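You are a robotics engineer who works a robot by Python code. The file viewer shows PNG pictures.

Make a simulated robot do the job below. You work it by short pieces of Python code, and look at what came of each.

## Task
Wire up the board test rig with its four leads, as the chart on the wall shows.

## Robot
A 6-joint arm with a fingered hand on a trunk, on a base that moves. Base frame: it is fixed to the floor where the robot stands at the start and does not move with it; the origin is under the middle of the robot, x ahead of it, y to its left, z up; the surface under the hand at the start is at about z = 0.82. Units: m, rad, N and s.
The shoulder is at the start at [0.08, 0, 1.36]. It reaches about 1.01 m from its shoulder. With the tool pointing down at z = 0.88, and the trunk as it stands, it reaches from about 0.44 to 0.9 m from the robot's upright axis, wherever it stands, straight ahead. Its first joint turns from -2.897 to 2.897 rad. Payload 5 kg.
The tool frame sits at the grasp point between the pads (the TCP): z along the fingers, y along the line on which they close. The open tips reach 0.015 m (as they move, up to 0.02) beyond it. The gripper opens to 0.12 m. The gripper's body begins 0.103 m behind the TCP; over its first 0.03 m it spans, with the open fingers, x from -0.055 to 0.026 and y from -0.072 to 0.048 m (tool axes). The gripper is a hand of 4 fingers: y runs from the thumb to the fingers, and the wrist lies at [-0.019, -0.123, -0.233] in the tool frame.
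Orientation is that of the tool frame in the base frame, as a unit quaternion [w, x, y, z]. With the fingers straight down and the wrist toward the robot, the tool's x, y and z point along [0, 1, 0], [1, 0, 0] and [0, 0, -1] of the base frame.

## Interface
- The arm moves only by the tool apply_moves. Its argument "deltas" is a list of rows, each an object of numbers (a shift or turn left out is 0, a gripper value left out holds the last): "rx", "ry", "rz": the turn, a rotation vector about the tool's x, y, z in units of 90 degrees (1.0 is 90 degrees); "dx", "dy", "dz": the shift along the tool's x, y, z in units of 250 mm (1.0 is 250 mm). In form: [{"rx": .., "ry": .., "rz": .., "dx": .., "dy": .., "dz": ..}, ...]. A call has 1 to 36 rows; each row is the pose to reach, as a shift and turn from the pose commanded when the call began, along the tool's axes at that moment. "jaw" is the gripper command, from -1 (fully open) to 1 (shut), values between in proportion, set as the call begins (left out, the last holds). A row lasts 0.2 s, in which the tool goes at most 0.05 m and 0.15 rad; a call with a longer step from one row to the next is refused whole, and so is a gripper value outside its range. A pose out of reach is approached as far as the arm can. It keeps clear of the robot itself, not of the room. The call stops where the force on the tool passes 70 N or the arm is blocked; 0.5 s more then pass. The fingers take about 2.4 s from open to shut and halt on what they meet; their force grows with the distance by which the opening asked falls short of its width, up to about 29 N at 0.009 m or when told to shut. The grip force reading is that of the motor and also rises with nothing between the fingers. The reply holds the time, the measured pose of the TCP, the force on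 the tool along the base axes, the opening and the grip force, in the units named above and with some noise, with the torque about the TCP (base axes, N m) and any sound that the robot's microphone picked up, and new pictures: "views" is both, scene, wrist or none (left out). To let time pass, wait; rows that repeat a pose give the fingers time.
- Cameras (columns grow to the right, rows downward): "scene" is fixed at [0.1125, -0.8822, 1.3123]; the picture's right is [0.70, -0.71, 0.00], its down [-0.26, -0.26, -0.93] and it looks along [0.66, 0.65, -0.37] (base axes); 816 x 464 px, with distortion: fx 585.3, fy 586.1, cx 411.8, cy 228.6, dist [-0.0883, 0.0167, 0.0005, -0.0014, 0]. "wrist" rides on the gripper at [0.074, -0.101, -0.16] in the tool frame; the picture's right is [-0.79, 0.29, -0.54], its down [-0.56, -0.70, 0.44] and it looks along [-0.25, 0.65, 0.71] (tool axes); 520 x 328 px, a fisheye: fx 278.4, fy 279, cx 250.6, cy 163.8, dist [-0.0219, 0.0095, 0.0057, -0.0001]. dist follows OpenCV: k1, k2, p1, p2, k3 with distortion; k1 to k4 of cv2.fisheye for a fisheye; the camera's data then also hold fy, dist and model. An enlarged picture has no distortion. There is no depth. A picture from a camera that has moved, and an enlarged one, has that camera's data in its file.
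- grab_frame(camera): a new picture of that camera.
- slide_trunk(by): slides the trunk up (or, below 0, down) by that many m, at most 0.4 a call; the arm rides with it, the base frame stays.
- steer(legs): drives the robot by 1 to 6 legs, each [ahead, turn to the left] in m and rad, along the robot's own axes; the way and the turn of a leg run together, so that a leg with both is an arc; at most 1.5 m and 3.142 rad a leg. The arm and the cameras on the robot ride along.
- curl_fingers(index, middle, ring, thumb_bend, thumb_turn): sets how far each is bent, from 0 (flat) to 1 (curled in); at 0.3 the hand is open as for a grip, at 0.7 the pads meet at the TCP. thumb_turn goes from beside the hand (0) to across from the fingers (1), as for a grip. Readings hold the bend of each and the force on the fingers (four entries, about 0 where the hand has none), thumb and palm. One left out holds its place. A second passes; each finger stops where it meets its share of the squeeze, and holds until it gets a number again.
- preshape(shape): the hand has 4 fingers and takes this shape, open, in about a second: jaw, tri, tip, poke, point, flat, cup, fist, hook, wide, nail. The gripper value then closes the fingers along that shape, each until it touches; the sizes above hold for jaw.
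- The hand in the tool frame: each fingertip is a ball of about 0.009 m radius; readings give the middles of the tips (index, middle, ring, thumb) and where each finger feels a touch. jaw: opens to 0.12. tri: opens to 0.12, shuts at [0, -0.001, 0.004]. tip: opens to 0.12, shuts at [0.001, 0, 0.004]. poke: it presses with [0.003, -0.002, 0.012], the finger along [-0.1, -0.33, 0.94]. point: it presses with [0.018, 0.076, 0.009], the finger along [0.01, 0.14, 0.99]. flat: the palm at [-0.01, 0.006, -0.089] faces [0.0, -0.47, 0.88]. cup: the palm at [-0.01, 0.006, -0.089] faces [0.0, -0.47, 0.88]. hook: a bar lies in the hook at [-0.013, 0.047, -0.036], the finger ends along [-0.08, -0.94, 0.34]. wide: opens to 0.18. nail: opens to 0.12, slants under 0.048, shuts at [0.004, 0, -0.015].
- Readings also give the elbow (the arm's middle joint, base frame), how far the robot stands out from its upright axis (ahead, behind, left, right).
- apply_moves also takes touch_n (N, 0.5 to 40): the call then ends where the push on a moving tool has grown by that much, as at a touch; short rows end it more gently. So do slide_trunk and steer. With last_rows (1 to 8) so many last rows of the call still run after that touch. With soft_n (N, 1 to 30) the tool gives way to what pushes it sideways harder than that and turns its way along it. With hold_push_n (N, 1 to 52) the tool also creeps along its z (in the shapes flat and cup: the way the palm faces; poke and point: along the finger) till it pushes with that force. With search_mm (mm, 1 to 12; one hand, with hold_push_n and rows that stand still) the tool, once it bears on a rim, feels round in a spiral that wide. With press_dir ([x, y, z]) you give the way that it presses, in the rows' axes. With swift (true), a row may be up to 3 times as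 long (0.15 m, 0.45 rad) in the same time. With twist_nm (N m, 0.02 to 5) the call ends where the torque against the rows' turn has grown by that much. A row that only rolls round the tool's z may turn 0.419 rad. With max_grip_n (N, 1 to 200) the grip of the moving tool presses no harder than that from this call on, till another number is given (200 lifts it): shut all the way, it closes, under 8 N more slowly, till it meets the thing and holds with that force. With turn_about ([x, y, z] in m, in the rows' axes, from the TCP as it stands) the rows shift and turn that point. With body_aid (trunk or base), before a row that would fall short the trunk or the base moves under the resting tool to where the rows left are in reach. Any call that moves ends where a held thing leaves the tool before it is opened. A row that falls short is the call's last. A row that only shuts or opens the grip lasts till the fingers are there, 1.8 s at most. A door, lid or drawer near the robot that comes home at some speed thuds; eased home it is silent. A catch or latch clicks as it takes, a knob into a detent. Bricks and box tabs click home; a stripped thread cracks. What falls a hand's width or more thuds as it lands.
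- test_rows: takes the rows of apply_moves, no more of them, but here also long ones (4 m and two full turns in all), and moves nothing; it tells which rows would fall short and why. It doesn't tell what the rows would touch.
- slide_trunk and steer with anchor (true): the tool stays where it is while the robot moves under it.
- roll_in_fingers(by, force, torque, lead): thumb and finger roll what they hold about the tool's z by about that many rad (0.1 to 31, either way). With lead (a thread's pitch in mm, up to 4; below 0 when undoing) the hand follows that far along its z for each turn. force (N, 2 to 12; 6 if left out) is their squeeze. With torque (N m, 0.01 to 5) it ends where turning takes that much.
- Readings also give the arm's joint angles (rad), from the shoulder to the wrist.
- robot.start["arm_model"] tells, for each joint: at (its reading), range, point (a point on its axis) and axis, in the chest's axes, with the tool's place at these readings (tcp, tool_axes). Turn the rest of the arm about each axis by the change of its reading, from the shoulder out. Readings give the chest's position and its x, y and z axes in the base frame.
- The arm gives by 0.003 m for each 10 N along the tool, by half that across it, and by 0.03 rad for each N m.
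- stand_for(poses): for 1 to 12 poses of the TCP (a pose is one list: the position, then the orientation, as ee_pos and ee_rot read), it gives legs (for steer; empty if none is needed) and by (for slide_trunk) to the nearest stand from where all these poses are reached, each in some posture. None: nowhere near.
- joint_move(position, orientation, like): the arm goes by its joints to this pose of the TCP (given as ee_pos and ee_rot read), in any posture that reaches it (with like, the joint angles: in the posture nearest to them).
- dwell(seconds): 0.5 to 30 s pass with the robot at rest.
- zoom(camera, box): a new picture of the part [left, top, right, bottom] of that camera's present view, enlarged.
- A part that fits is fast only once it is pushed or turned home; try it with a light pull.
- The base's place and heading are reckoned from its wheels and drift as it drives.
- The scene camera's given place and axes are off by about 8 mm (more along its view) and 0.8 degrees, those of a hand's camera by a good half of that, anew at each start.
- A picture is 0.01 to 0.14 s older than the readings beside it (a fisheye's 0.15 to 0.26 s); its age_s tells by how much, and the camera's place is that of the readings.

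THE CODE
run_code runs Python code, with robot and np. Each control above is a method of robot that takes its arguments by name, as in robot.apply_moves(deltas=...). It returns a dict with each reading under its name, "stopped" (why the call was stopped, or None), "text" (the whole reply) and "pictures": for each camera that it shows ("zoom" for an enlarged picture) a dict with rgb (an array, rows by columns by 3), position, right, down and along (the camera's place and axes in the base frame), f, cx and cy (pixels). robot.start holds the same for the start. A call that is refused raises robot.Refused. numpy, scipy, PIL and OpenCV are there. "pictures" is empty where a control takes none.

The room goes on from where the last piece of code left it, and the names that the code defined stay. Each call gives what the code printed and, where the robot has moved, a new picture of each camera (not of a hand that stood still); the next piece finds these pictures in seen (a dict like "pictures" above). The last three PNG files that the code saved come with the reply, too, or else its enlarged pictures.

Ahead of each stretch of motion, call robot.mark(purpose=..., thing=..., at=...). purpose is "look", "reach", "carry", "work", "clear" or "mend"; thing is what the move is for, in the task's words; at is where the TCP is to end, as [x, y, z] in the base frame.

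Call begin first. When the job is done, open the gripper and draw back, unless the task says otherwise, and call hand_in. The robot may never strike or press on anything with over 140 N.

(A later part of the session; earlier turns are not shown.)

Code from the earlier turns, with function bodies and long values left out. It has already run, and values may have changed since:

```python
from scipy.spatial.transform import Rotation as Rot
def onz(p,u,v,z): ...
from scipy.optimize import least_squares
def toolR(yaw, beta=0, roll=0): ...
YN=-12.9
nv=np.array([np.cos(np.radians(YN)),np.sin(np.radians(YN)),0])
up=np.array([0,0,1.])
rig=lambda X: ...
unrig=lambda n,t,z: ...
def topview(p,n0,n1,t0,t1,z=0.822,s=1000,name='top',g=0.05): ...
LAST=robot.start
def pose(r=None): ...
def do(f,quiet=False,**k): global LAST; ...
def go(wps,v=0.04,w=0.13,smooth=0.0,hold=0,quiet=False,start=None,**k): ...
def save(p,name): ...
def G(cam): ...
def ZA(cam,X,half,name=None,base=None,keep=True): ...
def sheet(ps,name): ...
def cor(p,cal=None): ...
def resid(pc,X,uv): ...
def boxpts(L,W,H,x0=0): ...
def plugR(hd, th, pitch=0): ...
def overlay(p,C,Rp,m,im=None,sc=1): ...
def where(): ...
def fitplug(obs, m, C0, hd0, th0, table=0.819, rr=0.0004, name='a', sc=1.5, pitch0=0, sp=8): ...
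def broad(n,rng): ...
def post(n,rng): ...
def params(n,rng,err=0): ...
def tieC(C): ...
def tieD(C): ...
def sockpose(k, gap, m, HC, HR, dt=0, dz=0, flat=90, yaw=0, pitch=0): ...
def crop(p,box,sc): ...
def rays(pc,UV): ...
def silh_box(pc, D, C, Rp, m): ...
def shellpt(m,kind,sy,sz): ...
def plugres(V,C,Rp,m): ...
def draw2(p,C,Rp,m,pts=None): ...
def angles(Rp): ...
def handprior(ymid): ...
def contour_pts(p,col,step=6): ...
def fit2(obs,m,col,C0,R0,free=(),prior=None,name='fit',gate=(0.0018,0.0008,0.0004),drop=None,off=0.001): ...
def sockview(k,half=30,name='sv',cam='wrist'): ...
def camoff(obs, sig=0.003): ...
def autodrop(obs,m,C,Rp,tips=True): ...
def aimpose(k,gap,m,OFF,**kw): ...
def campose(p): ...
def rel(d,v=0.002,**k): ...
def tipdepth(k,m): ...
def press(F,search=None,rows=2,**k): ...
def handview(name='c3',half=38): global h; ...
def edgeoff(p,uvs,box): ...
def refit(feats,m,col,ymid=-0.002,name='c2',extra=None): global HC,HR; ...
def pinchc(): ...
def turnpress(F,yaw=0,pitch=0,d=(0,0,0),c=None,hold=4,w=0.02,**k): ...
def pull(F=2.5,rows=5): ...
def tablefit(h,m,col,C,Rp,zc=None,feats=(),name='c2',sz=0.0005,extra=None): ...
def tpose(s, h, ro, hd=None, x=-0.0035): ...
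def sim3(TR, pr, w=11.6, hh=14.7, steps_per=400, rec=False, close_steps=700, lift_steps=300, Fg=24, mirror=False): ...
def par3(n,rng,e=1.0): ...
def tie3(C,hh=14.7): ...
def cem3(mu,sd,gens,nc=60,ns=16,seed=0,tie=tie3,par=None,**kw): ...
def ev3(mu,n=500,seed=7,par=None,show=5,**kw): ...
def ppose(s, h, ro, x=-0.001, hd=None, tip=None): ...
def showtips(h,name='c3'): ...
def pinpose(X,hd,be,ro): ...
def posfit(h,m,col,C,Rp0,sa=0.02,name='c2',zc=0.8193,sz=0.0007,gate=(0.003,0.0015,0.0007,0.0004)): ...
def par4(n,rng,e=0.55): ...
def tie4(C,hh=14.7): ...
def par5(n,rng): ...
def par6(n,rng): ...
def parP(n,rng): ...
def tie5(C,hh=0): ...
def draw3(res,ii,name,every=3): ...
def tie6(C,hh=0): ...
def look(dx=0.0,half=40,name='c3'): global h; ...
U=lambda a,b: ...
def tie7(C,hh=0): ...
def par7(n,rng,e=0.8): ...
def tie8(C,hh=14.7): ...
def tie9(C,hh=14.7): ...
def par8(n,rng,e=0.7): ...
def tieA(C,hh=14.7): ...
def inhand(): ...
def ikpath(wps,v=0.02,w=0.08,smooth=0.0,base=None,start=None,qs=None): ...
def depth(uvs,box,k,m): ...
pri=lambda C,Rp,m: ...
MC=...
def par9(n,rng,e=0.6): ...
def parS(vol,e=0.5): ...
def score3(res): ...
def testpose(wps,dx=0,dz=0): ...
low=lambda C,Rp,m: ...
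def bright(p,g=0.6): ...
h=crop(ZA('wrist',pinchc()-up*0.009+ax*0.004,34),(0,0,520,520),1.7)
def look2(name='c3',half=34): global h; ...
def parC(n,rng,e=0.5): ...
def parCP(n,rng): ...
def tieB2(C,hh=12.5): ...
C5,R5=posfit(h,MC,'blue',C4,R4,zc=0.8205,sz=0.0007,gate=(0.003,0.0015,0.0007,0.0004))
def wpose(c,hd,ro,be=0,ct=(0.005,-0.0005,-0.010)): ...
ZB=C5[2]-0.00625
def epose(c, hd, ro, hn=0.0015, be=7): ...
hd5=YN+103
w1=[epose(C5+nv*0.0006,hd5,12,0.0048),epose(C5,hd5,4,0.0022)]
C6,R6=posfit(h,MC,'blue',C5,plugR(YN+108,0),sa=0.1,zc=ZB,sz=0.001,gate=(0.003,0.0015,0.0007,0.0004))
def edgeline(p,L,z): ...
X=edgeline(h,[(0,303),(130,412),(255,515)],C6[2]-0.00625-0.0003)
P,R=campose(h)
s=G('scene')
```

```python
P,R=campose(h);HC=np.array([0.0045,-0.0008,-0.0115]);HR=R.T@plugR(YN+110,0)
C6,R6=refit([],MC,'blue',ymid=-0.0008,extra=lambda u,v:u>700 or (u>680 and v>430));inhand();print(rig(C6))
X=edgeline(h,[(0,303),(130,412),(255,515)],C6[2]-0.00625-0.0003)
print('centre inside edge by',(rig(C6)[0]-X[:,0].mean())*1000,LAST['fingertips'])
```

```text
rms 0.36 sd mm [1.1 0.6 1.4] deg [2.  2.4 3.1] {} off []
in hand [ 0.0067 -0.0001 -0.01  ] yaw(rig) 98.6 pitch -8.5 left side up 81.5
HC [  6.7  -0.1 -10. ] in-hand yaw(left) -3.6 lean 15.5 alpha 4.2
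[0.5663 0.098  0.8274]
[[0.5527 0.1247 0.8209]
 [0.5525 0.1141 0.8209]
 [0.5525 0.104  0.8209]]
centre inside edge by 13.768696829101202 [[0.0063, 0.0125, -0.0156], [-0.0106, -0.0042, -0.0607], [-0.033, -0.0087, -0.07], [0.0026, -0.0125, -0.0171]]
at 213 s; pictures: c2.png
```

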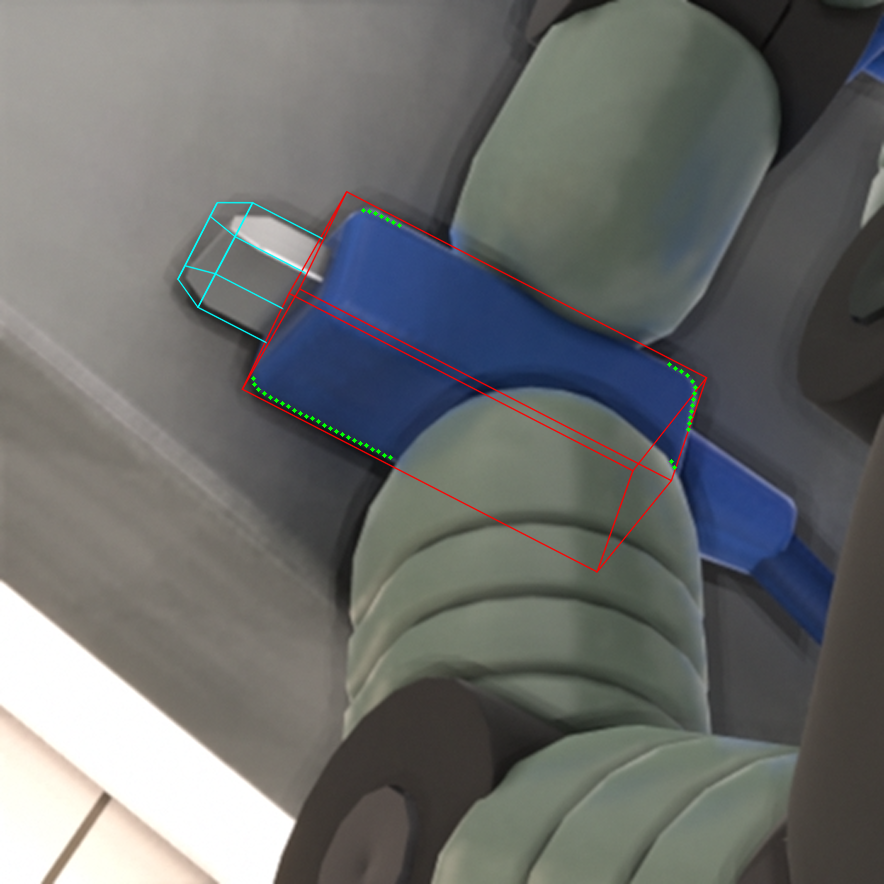

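```python
C6,R6,x_=fitplug([(h,[((1,1,-1),(331,306)),((1,1,1),(362,208)),((1,-1,-1),(252,383)),((-1,1,1),(698,377))])],MC,C5,YN+108,0,table=ZB+0.0005,sc=1.0,sp=3,name='c2')
print(rig(C6),angles(R6));P,R=campose(h);HC,HR=R.T@(C6-P),R.T@R6;inhand()
X=edgeline(h,[(0,303),(130,412),(255,515)],C6[2]-0.00625-0.0003)
print('centre inside edge by',(rig(C6)[0]-X[:,0].mean())*1000)
```

```text
loc [ 0.6 -1.5  3.9] hd 93.2 th 2.2 pitch 0.1 rms 0.18
[0.5672 0.0978 0.8268] yaw(rig) 106.1 pitch 0.1 left side up 87.8
HC [ 6.2  0.7 -9.4] in-hand yaw(left) 3.4 lean 6.5 alpha 2.0
[[0.5531 0.1247 0.8203]
 [0.5529 0.1141 0.8203]
 [0.5529 0.1039 0.8203]]
centre inside edge by 14.243889268378606
at 213 s; pictures: c2.png
```

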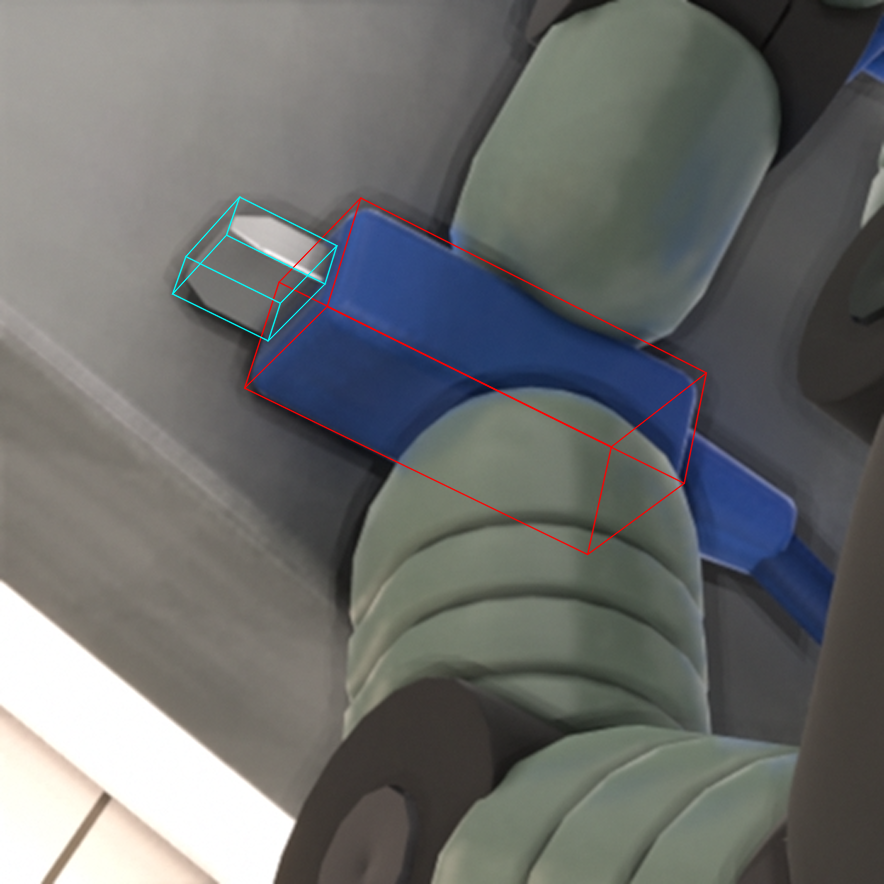

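```python
P,R=pose();Cc=P+R@HC
Q=Rot.from_rotvec(up*np.radians(5)).as_matrix()@Rot.from_rotvec((R@HR[:,0])*np.radians(2)).as_matrix()
d=unrig(-0.0165,-0.008,0.0)
tgt=(Cc+d+Q@(P-Cc),Q@R)
robot.mark(purpose='carry',thing='small blue plug, to the bench edge for a flat grip',at=[float(x) for x in tgt[0]])
r=go([tgt],v=0.004,w=0.04,hold=1)
look()
s=G('scene');topview(cor(s),0.5,0.75,-0.3,0.2,s=1800,name='c1')
```

```text
t 214.2 stop None rig [0.5502 0.0847 0.8155] F(rig) [-0.2 -0.4  0.8] M [-0.02, -0.03, -0.01] open 0.0057 grip 2.8 q [0.3, -0.063, 0.0, 2.094, 0.337, -1.414, -0.291]
   > touch: [[0.0052, 0.0042, -0.0149], -, -, [0.0037, -0.0048, -0.0159]]
   > joints allow a turn about the tool's z of: [1.571, -1.222]
tip x,s,h [-4.7  6.7  8.8]
tip x,s,h [-11.5  31.    8.7]
[2.4, 0.0, 0.0, 0.1, 2.3, 0.0] [[0.0063, 0.0125, -0.0156], [0.0026, -0.0125, -0.0171]] [[0.0052, 0.0042, -0.0149], None, None, [0.0037, -0.0048, -0.0159]]
at 214 s; pictures: scene, wrist, c3.png, c1.png
```

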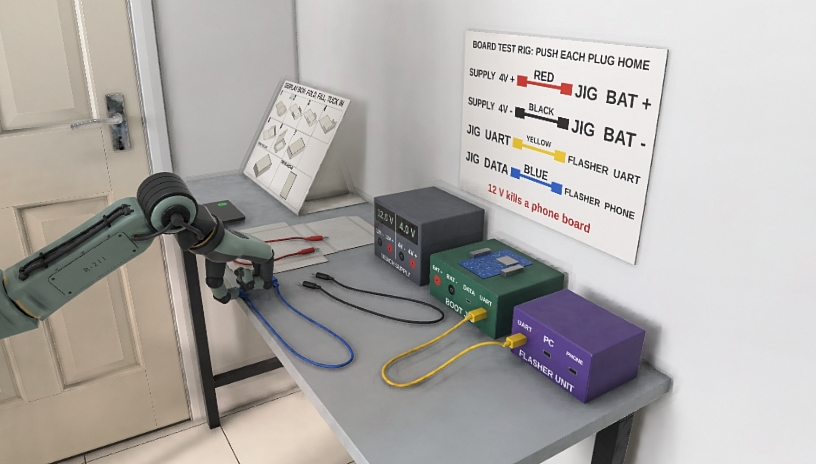

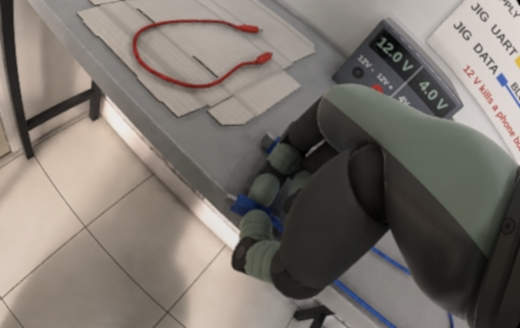

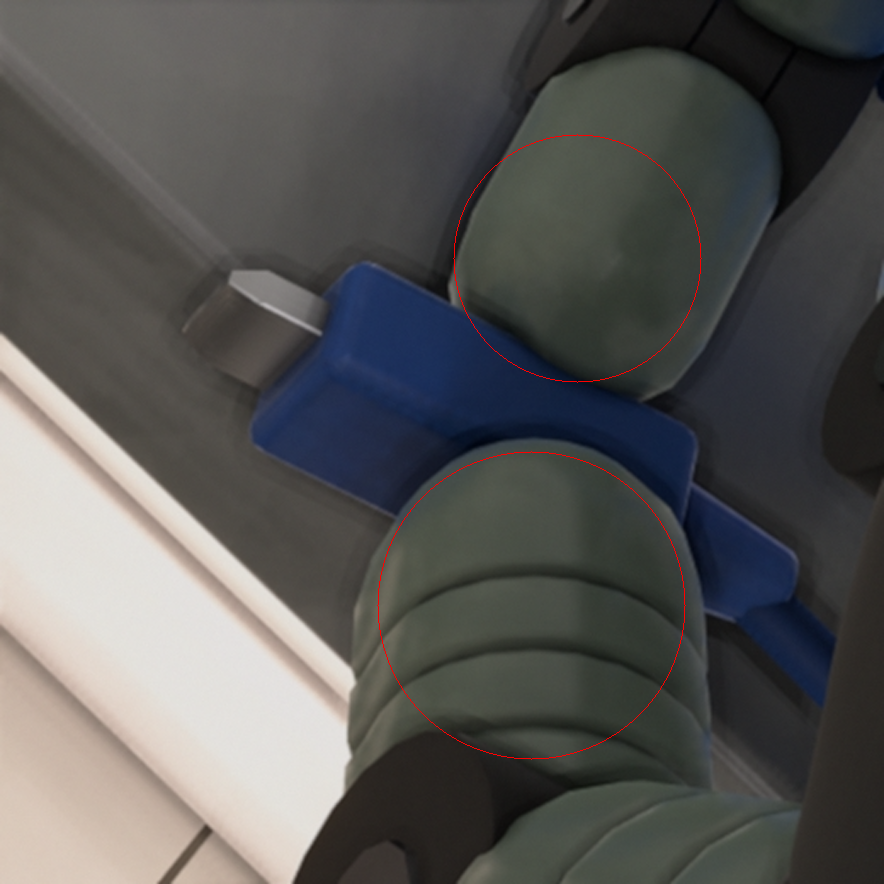

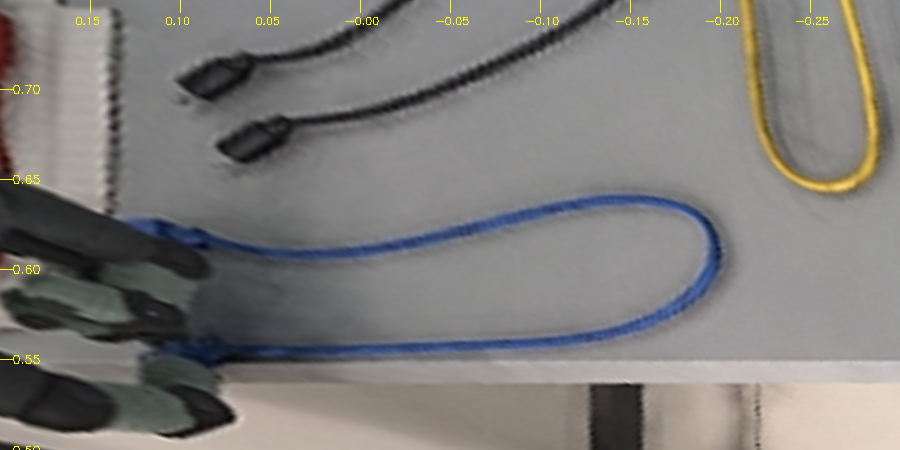

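```python
P,R=campose(h)
C7,R7,x_=fitplug([(h,[((1,1,-1),(330,361)),((1,1,1),(361,263)),((1,-1,-1),(251,439)),((-1,1,1),(698,432))])],MC,P+R@HC,YN+111,0,table=ZB,sc=1.0,sp=3,name='c2')
print(rig(C7),angles(R7));HC,HR=R.T@(C7-P),R.T@R7;inhand()
X=edgeline(h,[(0,52),(110,155),(215,255),(735,768)],C7[2]-0.00625-0.0003)
print('centre inside edge by',(rig(C7)[0]-X[:,0].mean())*1000)
```

```text
loc [-5.2 18.8  3. ] hd 98.6 th 0.2 pitch 0.4 rms 0.15
[0.5483 0.0883 0.8259] yaw(rig) 111.5 pitch 0.4 left side up 89.6
HC [  6.6   0.1 -10.3] in-hand yaw(left) 3.7 lean 6.2 alpha 2.3
[[0.5491 0.1281 0.8193]
 [0.5493 0.1181 0.8193]
 [0.5493 0.1085 0.8193]
 [0.5484 0.0609 0.8193]]
centre inside edge by -0.6757910503232267
at 214 s; pictures: c2.png
```

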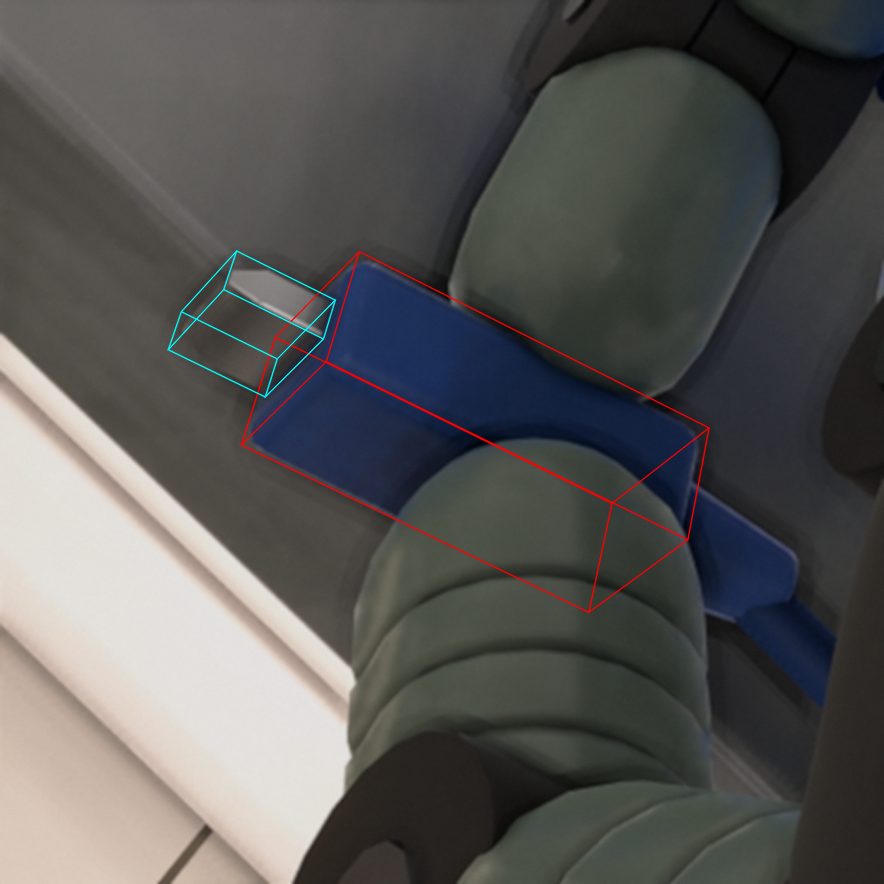

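```python
r=rel(-nv*0.002,v=0.001,hold=1)
robot.mark(purpose='clear',thing='small blue plug',at=[float(x) for x in pose()[0]])
r=do(robot.apply_moves,deltas=[{}]*4,jaw=0.83)
look()
s=G('scene');topview(cor(s),0.5,0.75,-0.3,0.2,s=1800,name='c1')
```

```text
t 214.9 stop None rig [0.5474 0.0849 0.8151] F(rig) [ 1.1  0.1 -0.3] M [0.01, -0.03, 0.05] open 0.0057 grip 3.2 q [0.304, -0.07, 0.0, 2.101, 0.337, -1.414, -0.293]
   > touch: [[0.0053, 0.0046, -0.0153], -, -, [0.0033, -0.0042, -0.016]]
   > joints allow a turn about the tool's z of: [1.571, -1.222]
t 216.6 stop None rig [0.5475 0.085  0.815 ] F(rig) [ 1.1 -1.   0.5] M [0.0, 0.03, 0.0] open 0.0115 grip 0.1 q [0.302, -0.07, 0.0, 2.1, 0.337, -1.415, -0.293]
   > mean force: [-0.08, 0.11, 0.12]
   > joints allow a turn about the tool's z of: [1.571, -1.222]
tip x,s,h [-5.5  6.9  8.5]
tip x,s,h [-10.7  35.9   8.9]
[0.1, 0.0, 0.0, 0.0, 0.0, 0.0] [[0.0049, 0.0147, -0.0147], [0.0033, -0.0147, -0.0165]] None
at 217 s; pictures: scene, wrist, c3.png, c1.png
```

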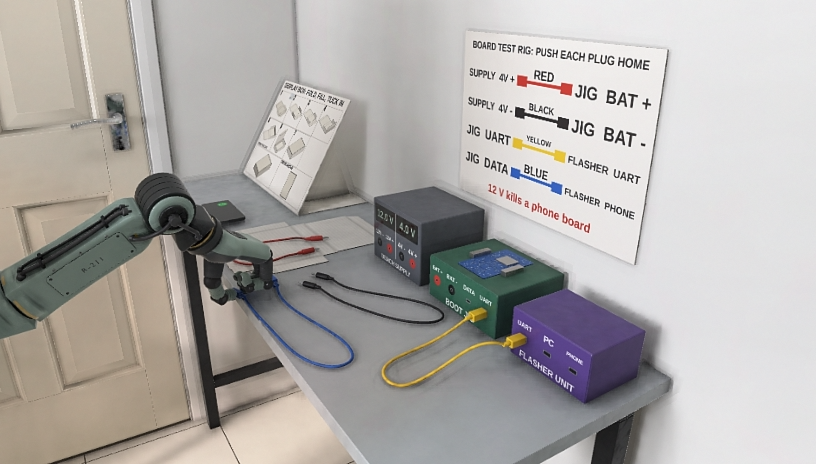

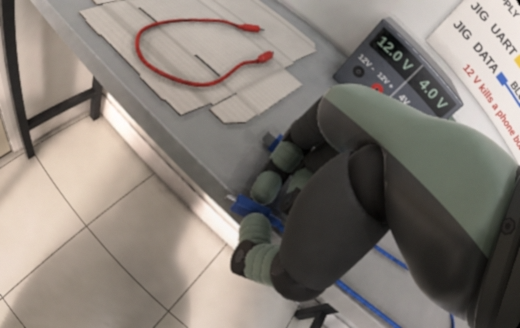

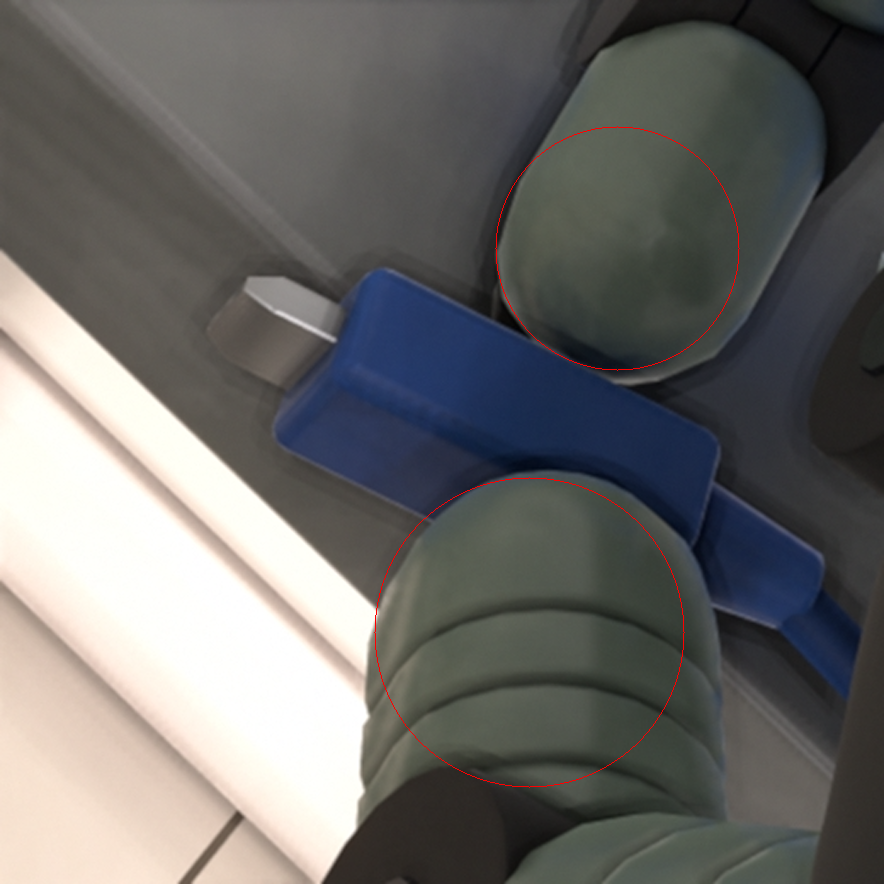

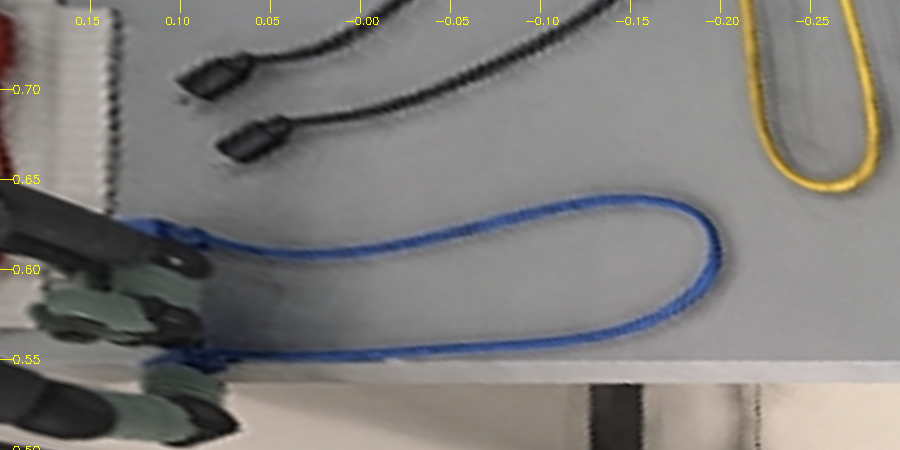

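```python
P,R=campose(h)
C8,R8,x_=fitplug([(h,[((1,1,-1),(345,372)),((1,1,1),(380,267)),((1,-1,-1),(273,436)),((-1,1,1),(722,438)),((-1,1,-1),(696,547))])],MC,P+R@HC,YN+111,10,table=None,sc=1.0,sp=10,name='c2')
print(rig(C8),angles(R8));HC_,HR_=R.T@(C8-P),R.T@R8;print(HC_*1000)
f=np.array(LAST['fingertips'])
for i,rr in ((0,8.2),(3,9.5)):
    q_=(R8.T@(P+R@f[i]-C8))*1000;d_=np.maximum(np.abs(q_)-np.array([13,6.25,4.25]),0);print(q_.round(1),'gap',np.linalg.norm(d_)-rr)
X=edgeline(h,[(50,12),(180,135),(315,262),(760,715)],ZB-0.0007)
print('centre inside edge by',(rig(C8)[0]-X[:,0].mean())*1000)
```

```text
loc [-4.9 21.8  4. ] hd 98.1 th 5.6 pitch -0.2 rms 0.17
[0.5453 0.088  0.8269] yaw(rig) 111.0 pitch -0.2 left side up 84.4
[  6.7345  -0.2372 -10.5129]
[-3.2  3.1 15. ] gap 2.5344515921212594
[ -3.3   6.4 -14.3] gap 0.5812997190966378
[[0.5511 0.1289 0.8193]
 [0.5511 0.1168 0.8193]
 [0.5512 0.1043 0.8193]
 [0.5495 0.0622 0.8193]]
centre inside edge by -5.4129797607800345
at 217 s; pictures: c2.png
```

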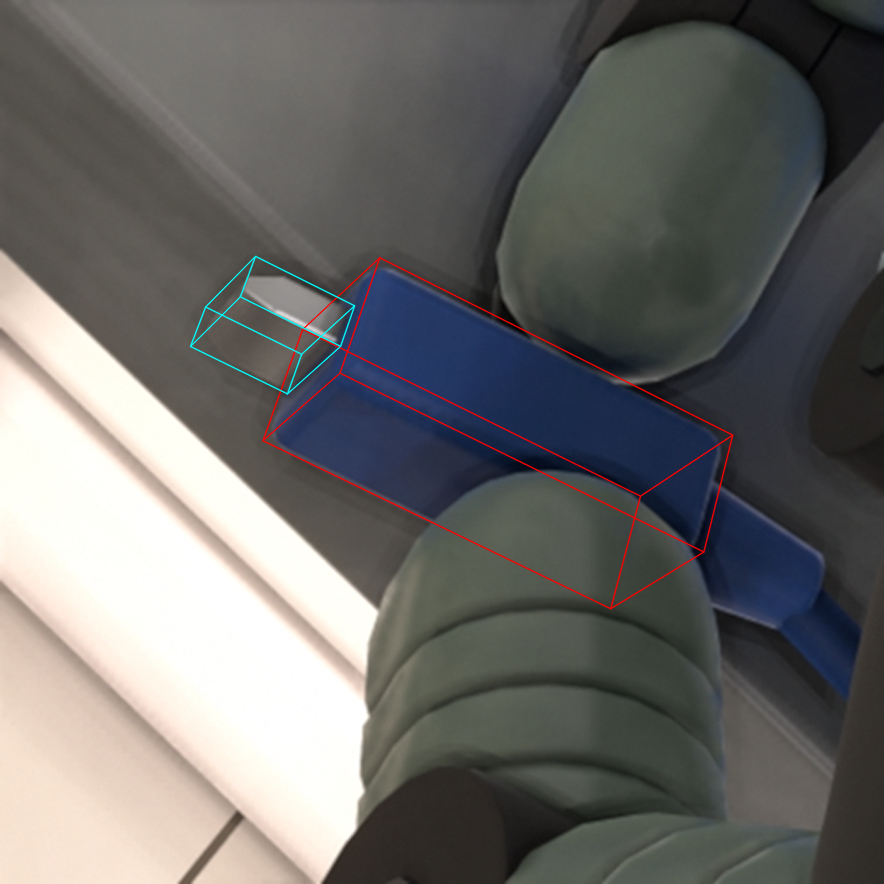

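```python
r=do(robot.apply_moves,deltas=[{}]*4,jaw=0.70)
look()
```

```text
t 217.8 stop None rig [0.5475 0.085  0.8151] F(rig) [-0.1  0.1  0.5] M [0.02, 0.02, 0.01] open 0.0174 grip 0.1 q [0.304, -0.07, 0.0, 2.1, 0.337, -1.415, -0.293]
   > mean force: [-0.07, -0.13, -0.2]
   > joints allow a turn about the tool's z of: [1.571, -1.222]
tip x,s,h [-4.6  3.8  9. ]
tip x,s,h [-11.9  40.6   9.8]
[0.1, 0.0, 0.0, 0.1, 0.1, 0.1] [[0.0054, 0.0179, -0.015], [0.0028, -0.0194, -0.0176]] None
at 218 s; pictures: scene, wrist, c3.png
```

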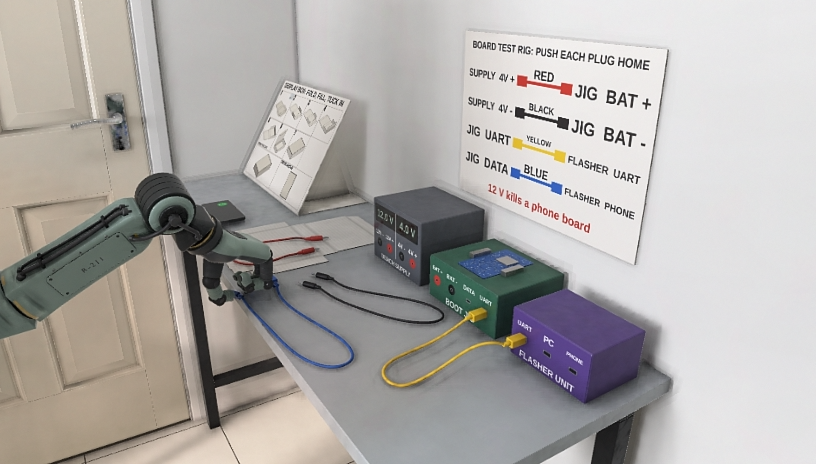

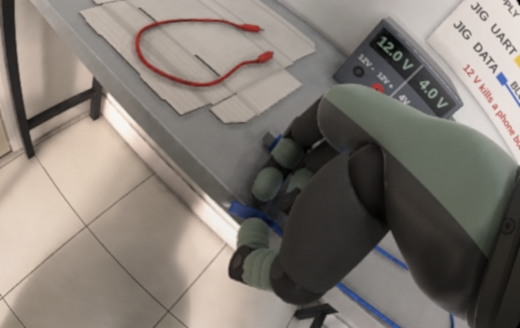

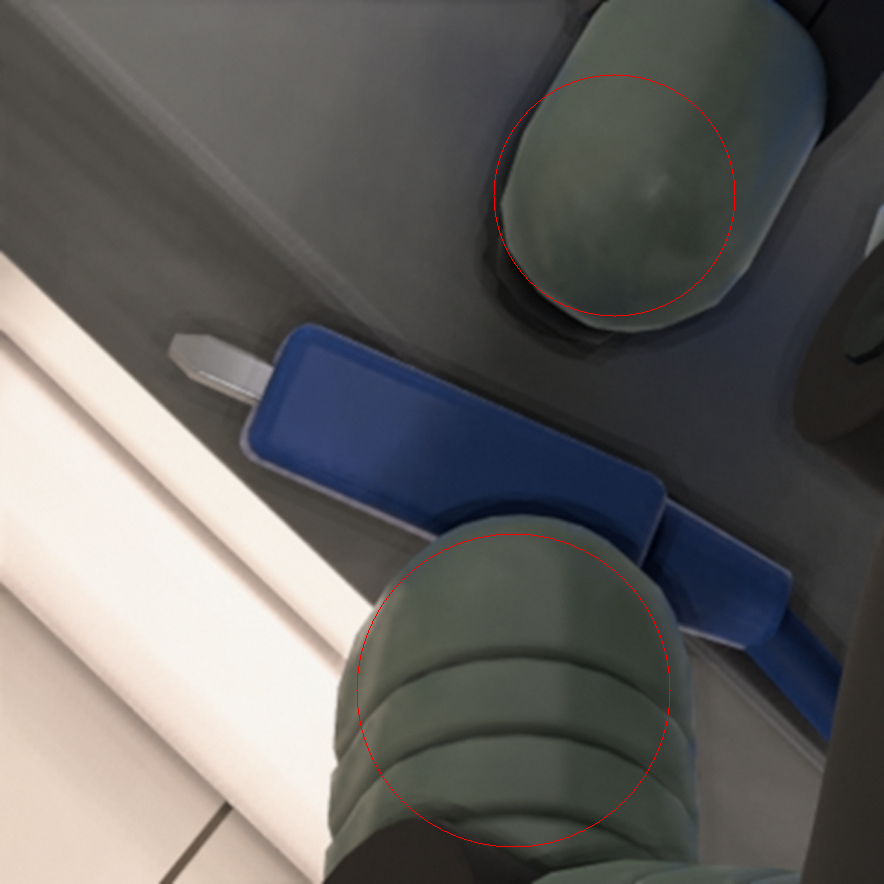

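```python
P,R=campose(h)
C9,R9,x_=fitplug([(h,[((1,1,-1),(240,450)),((1,1,1),(301,321)),((-1,1,1),(670,482))])],MC,C8,YN+111,30,table=None,sc=1.0,sp=5,name='c2')
C9,R9,_=fit2([(h,[])],MC,'blue',C9,R9,name='c2',drop=lambda i,u,v:autodrop([(h,[])],MC,C9,R9)(i,u,v) or u>672,prior=lambda C,Rp,m:[(C[2]-0.8255)/0.002,Rp[2,0]/0.1])
print(rig(C9),angles(R9),'th %.1f'%np.degrees(np.arctan2(R9[:,1]@np.cross(up,R9[:,0]),R9[2,1])));print(R.T@(C9-P)*1000)
def gaps(C,Rp,m=MC):
    P,R=campose(h);f=np.array(LAST['fingertips'])
    for i,rr in ((0,8.2),(3,9.5)):
        q_=(Rp.T@(P+R@f[i]-C))*1000;d_=np.maximum(np.abs(q_)-np.array([m['L'],m['W'],m['H']])*500,0);print(q_.round(1),'gap %.1f'%(np.linalg.norm(d_)-rr))
gaps(C9,R9)
X=edgeline(h,[(50,12),(180,135),(315,262),(760,715)],ZB)
for sx in (1,-1):
  for sy,sz in ((-1,1),(-1,-1),(1,-1),(1,1)): print(sx,sy,sz,rig(C9+R9@(np.array([sx*0.013,sy*0.00625,sz*0.00425]))).round(4))
s=G('scene');zs=ZA('scene',C9,22,base=s);save(zs,'c1')
```

```text
loc [-0.3 31.6 12.7] hd 103.7 th 37.6 pitch 3.0 rms 0.34
rms 0.27 sd mm [0.9 0.4 1.1] deg [2.8 0.3 6.4] {} off []
[0.5414 0.0891 0.8265] yaw(rig) 115.2 pitch 1.8 left side up 56.6 th 33.4
[ 8.9605 -3.654  -9.9998]
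[-6.7 -6.6 20.3] gap 7.9
[ -4.7  14.5 -10.5] gap 0.9
[[0.5506 0.1278 0.82  ]
 [0.5506 0.1157 0.82  ]
 [0.5507 0.1032 0.82  ]
 [0.549  0.0613 0.82  ]]
1 -1 1 [0.5421 0.1039 0.824 ]
1 -1 -1 [0.5357 0.101  0.8194]
1 1 -1 [0.5296 0.0978 0.8298]
1 1 1 [0.5361 0.1007 0.8345]
-1 -1 1 [0.5532 0.0804 0.8232]
-1 -1 -1 [0.5467 0.0775 0.8185]
-1 1 -1 [0.5406 0.0743 0.829 ]
-1 1 1 [0.5471 0.0772 0.8337]
at 218 s; pictures: c2.png, c1.png
```

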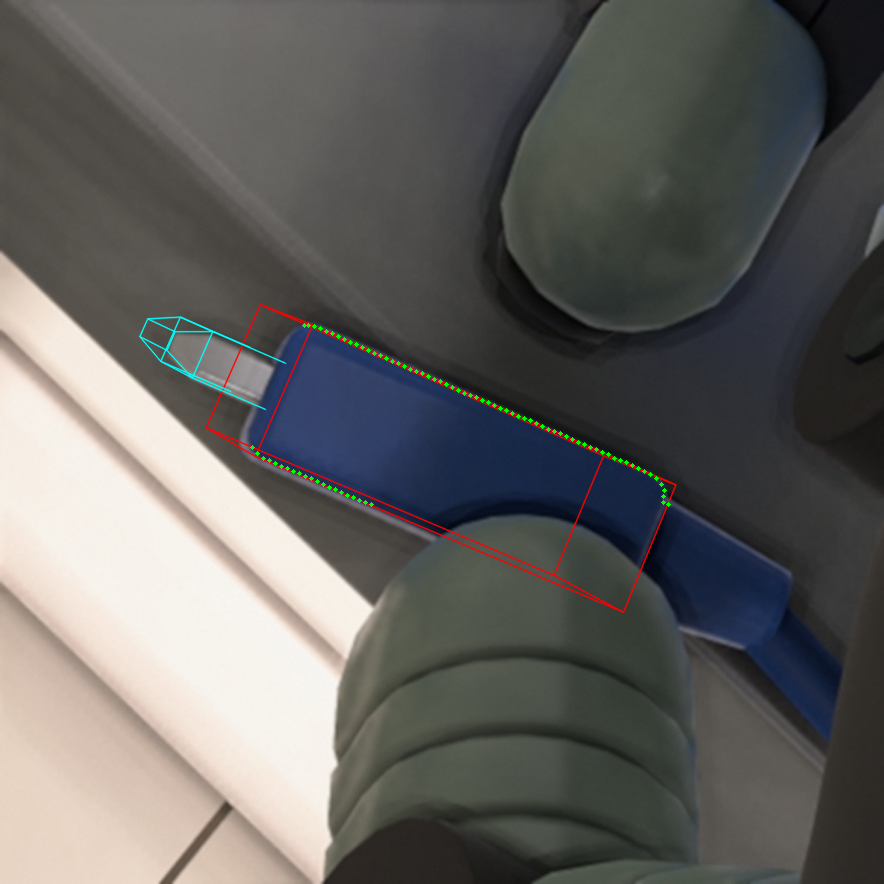

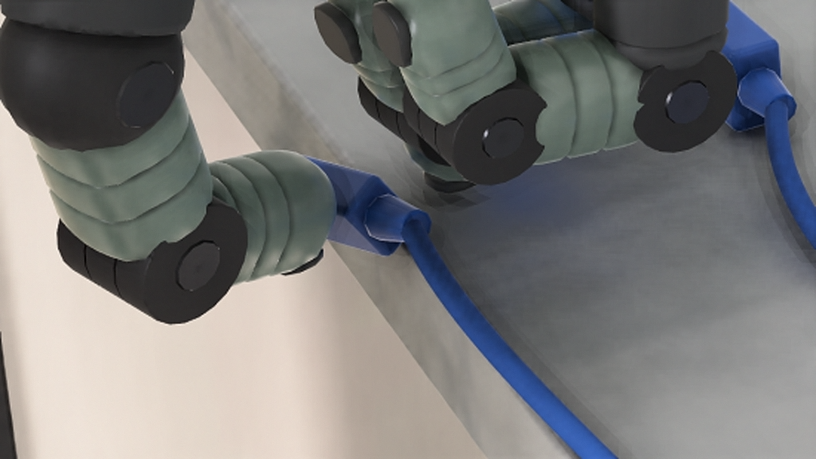

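```python
robot.mark(purpose='mend',thing='small blue plug',at=[float(x) for x in pose()[0]+nv*0.0035])
r=rel(nv*0.0015,v=0.0008)
r=do(robot.apply_moves,deltas=[{}]*3,jaw=1,max_grip_n=3)
look()
s=G('scene');zs=ZA('scene',C9,22,base=s);save(zs,'c1')
```

```text
t 218.5 stop None rig [0.5492 0.0843 0.8143] F(rig) [-1.2 -0.6  0.6] M [0.01, -0.01, -0.03] open 0.0172 grip 0.0 q [0.302, -0.065, 0.0, 2.096, 0.337, -1.415, -0.293]
   > touch: [-, -, -, [0.0019, -0.0113, -0.014]]
   > joints allow a turn about the tool's z of: [1.571, -1.222]
t 220.1 stop None rig [0.5491 0.0843 0.8148] F(rig) [-0.8 -1.1  1.4] M [0.0, -0.01, 0.03] open 0.0058 grip 2.8 q [0.304, -0.065, 0.0, 2.098, 0.337, -1.415, -0.293]
   > mean force: [-0.52, 0.05, 0.96]
   > touch: [[0.0, 0.0009, -0.0085], -, -, [0.0018, -0.0094, -0.0145]]
   > joints allow a turn about the tool's z of: [1.571, -1.222]
tip x,s,h [-5.6 10.7  8.1]
tip x,s,h [-9.4 36.7  9.8]
[2.0, 0.1, 0.0, 0.0, 3.0, 0.0] [[0.0045, 0.0094, -0.0145], [0.0042, -0.0168, -0.0173]] [[0.0, 0.0009, -0.0085], None, None, [0.0018, -0.0094, -0.0145]]
at 220 s; pictures: scene, wrist, c3.png, c1.png
```

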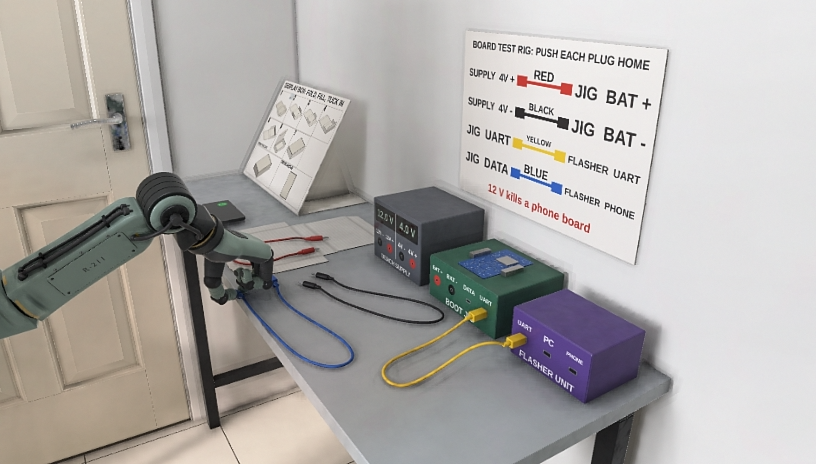

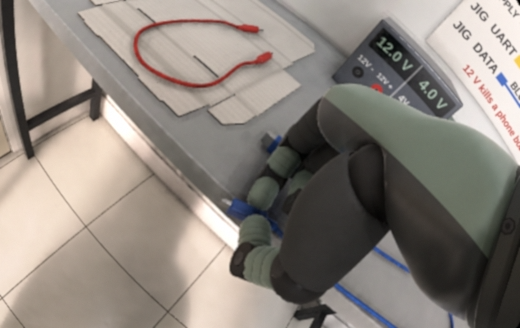

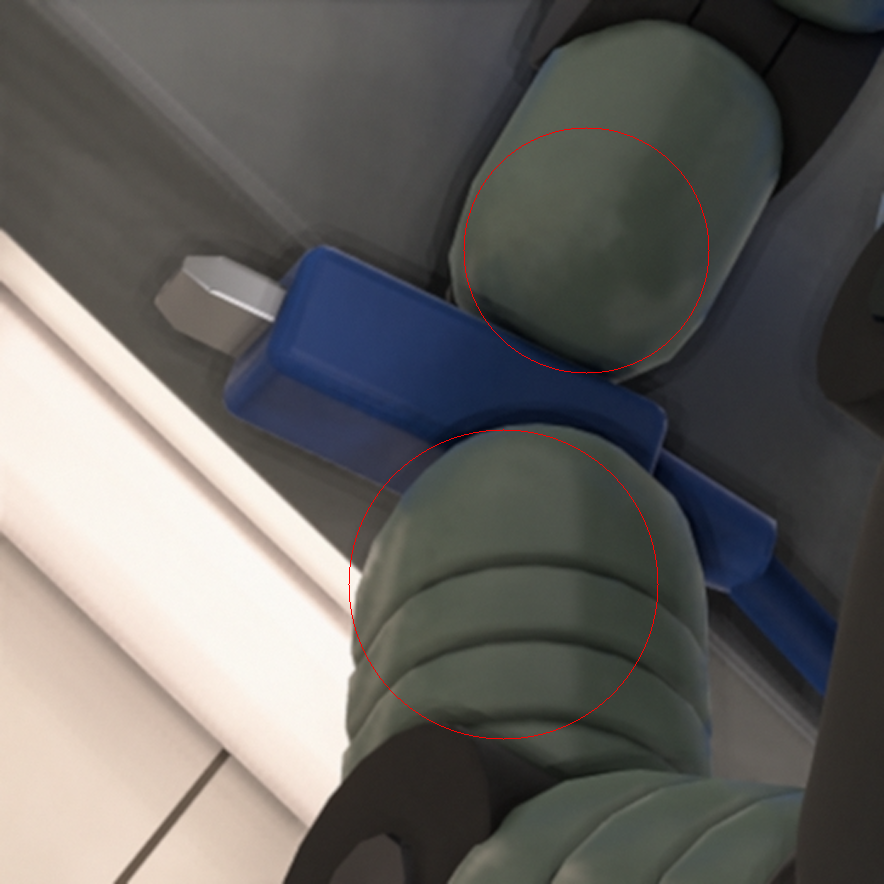

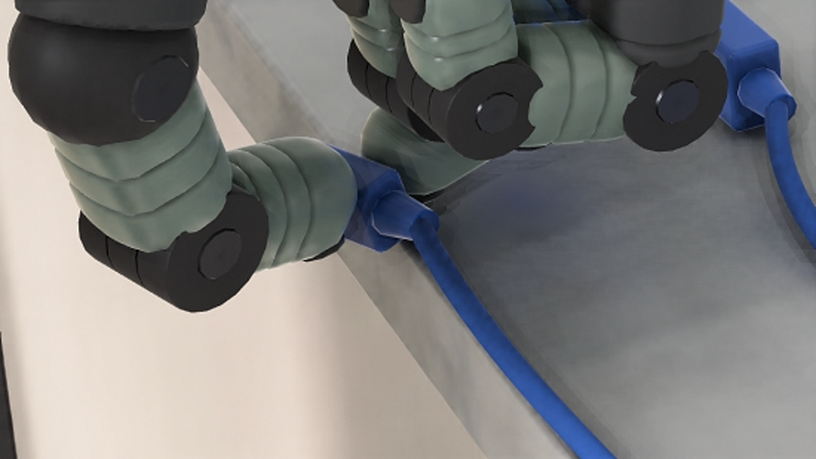

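```python
P,R=pose()
w1=[(P+up*0.0035,R),(P+up*0.0035+nv*0.005,R)]
r=go(w1,v=0.0015,hold=1)
look()
s=G('scene');zs=ZA('scene',C9,22,base=s);save(zs,'c1')
```

```text
t 222.0 stop None rig [0.5555 0.0855 0.8175] F(rig) [ 0.1 -0.1  1.2] M [-0.01, 0.02, 0.05] open 0.0039 grip 2.6 q [0.3, -0.049, 0.0, 2.089, 0.335, -1.422, -0.288]
   > touch: [[0.0041, 0.0009, -0.0115], -, -, [0.0028, -0.0098, -0.0141]]
   > joints allow a turn about the tool's z of: [1.571, -1.222]
tip x,s,h [-5.7  5.4 12.9]
tip x,s,h [-11.9  29.8  13.1]
[2.5, 0.1, 0.0, 0.1, 2.9, 0.1] [[0.0062, 0.0085, -0.0147], [0.0032, -0.0165, -0.0163]] [[0.0041, 0.0009, -0.0115], None, None, [0.0028, -0.0098, -0.0141]]
at 222 s; pictures: scene, wrist, c3.png, c1.png
```

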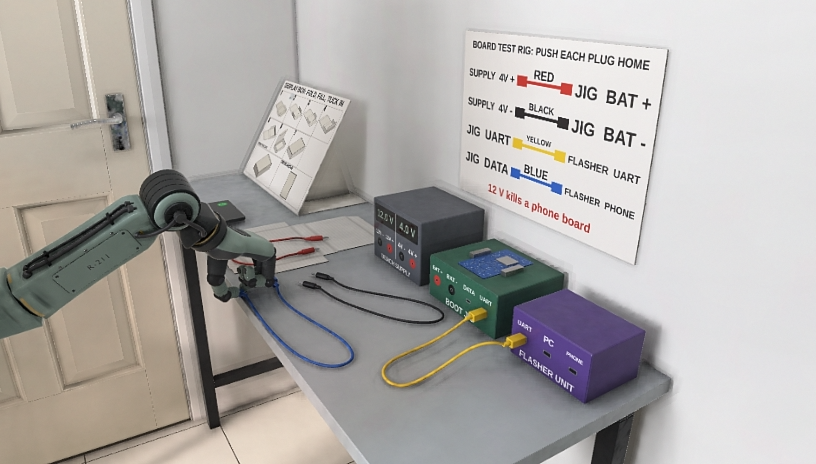

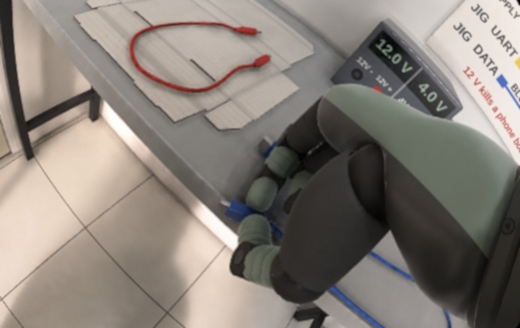

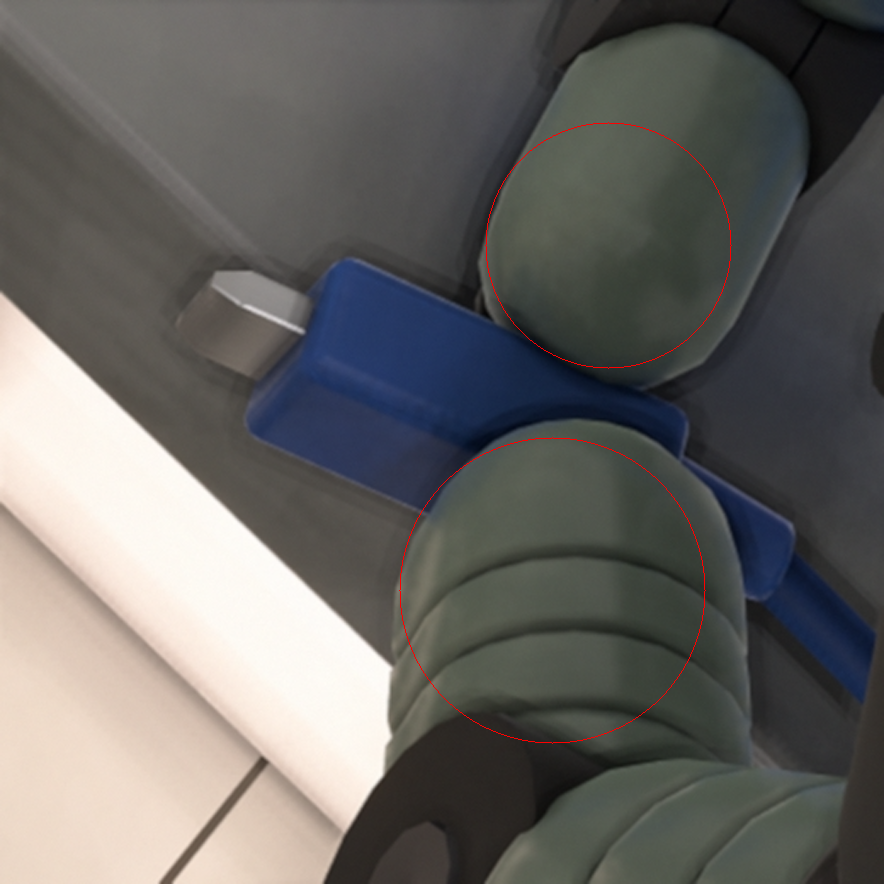

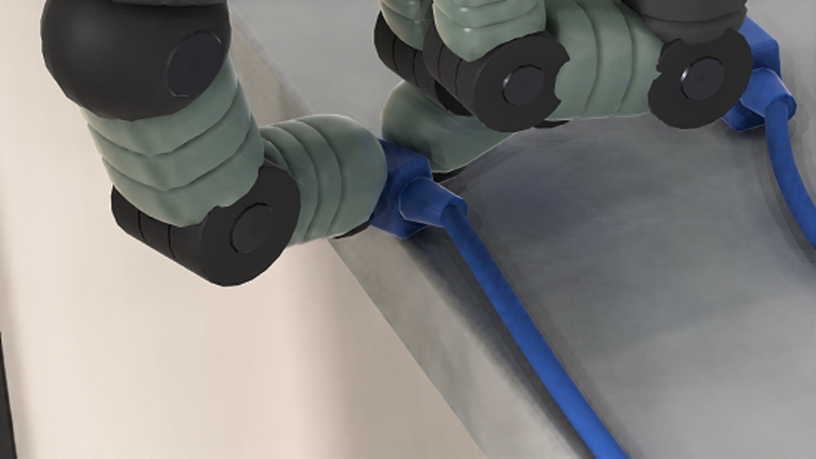

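```python
P,R=campose(h)
def cfit(L,C0,hd,th,ymid=None,pitch=0,m=MC,name='c2',zc=None,sp=6):
    P,R=campose(h);pc=cor(h)
    def f(x):
        Rp=plugR(*x[3:]);out=[]
        for sgn,uv in L: out+=list(resid(pc,x[:3]+Rp@(np.array(sgn)*(np.array([m['L'],m['W'],m['H']])/2-0.0004)),uv)/0.0002)
        if ymid is not None: out.append(((R.T@(x[:3]-P))[1]-ymid)/0.0004)
        if zc is not None: out.append((x[2]-zc)/0.0004)
        out.append((x[5]-pitch)/sp);return np.array(out)
    s=least_squares(f,np.r_[C0,hd,th,pitch],x_scale=[.001]*3+[1]*3);x=s.x;Rp=plugR(*x[3:])
    sheet([dict(rgb=overlay(h,x[:3],Rp,m,sc=1.0))],name)
    print('rig',rig(x[:3]),'yaw(rig) %.1f th %.1f pitch %.1f rms %.2f'%(x[3]-YN,x[4],x[5],np.sqrt((s.fun**2).mean())),'in tool',(R.T@(x[:3]-P)*1000).round(1));return x[:3],Rp
C9,R9=cfit([((1,1,-1),(313,365)),((1,1,1),(343,257)),((1,-1,-1),(243,426)),((-1,1,1),(690,411))],P+R@[0.008,-0.004,-0.009],YN+111,5,ymid=-0.0036)
X=edgeline(h,[(0,25),(120,135),(235,243),(765,750)],ZB-0.0003)
print('centre inside edge by',(rig(C9)[0]-X[:3,0].mean())*1000,'bottom over bench',(C9[2]-0.00625-ZB)*1000)
HC,HR=R.T@(C9-P),R.T@R9
```

```text
rig [0.5494 0.0895 0.828 ] yaw(rig) 113.5 th 5.2 pitch -0.5 rms 0.22 in tool [ 8.3 -3.7 -7.1]
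[[0.5524 0.1302 0.8197]
 [0.5526 0.1192 0.8197]
 [0.5527 0.1085 0.8197]
 [0.5526 0.0593 0.8197]]
centre inside edge by -3.137461025422006 bottom over bench 1.7583177532748406
at 222 s; pictures: c2.png
```

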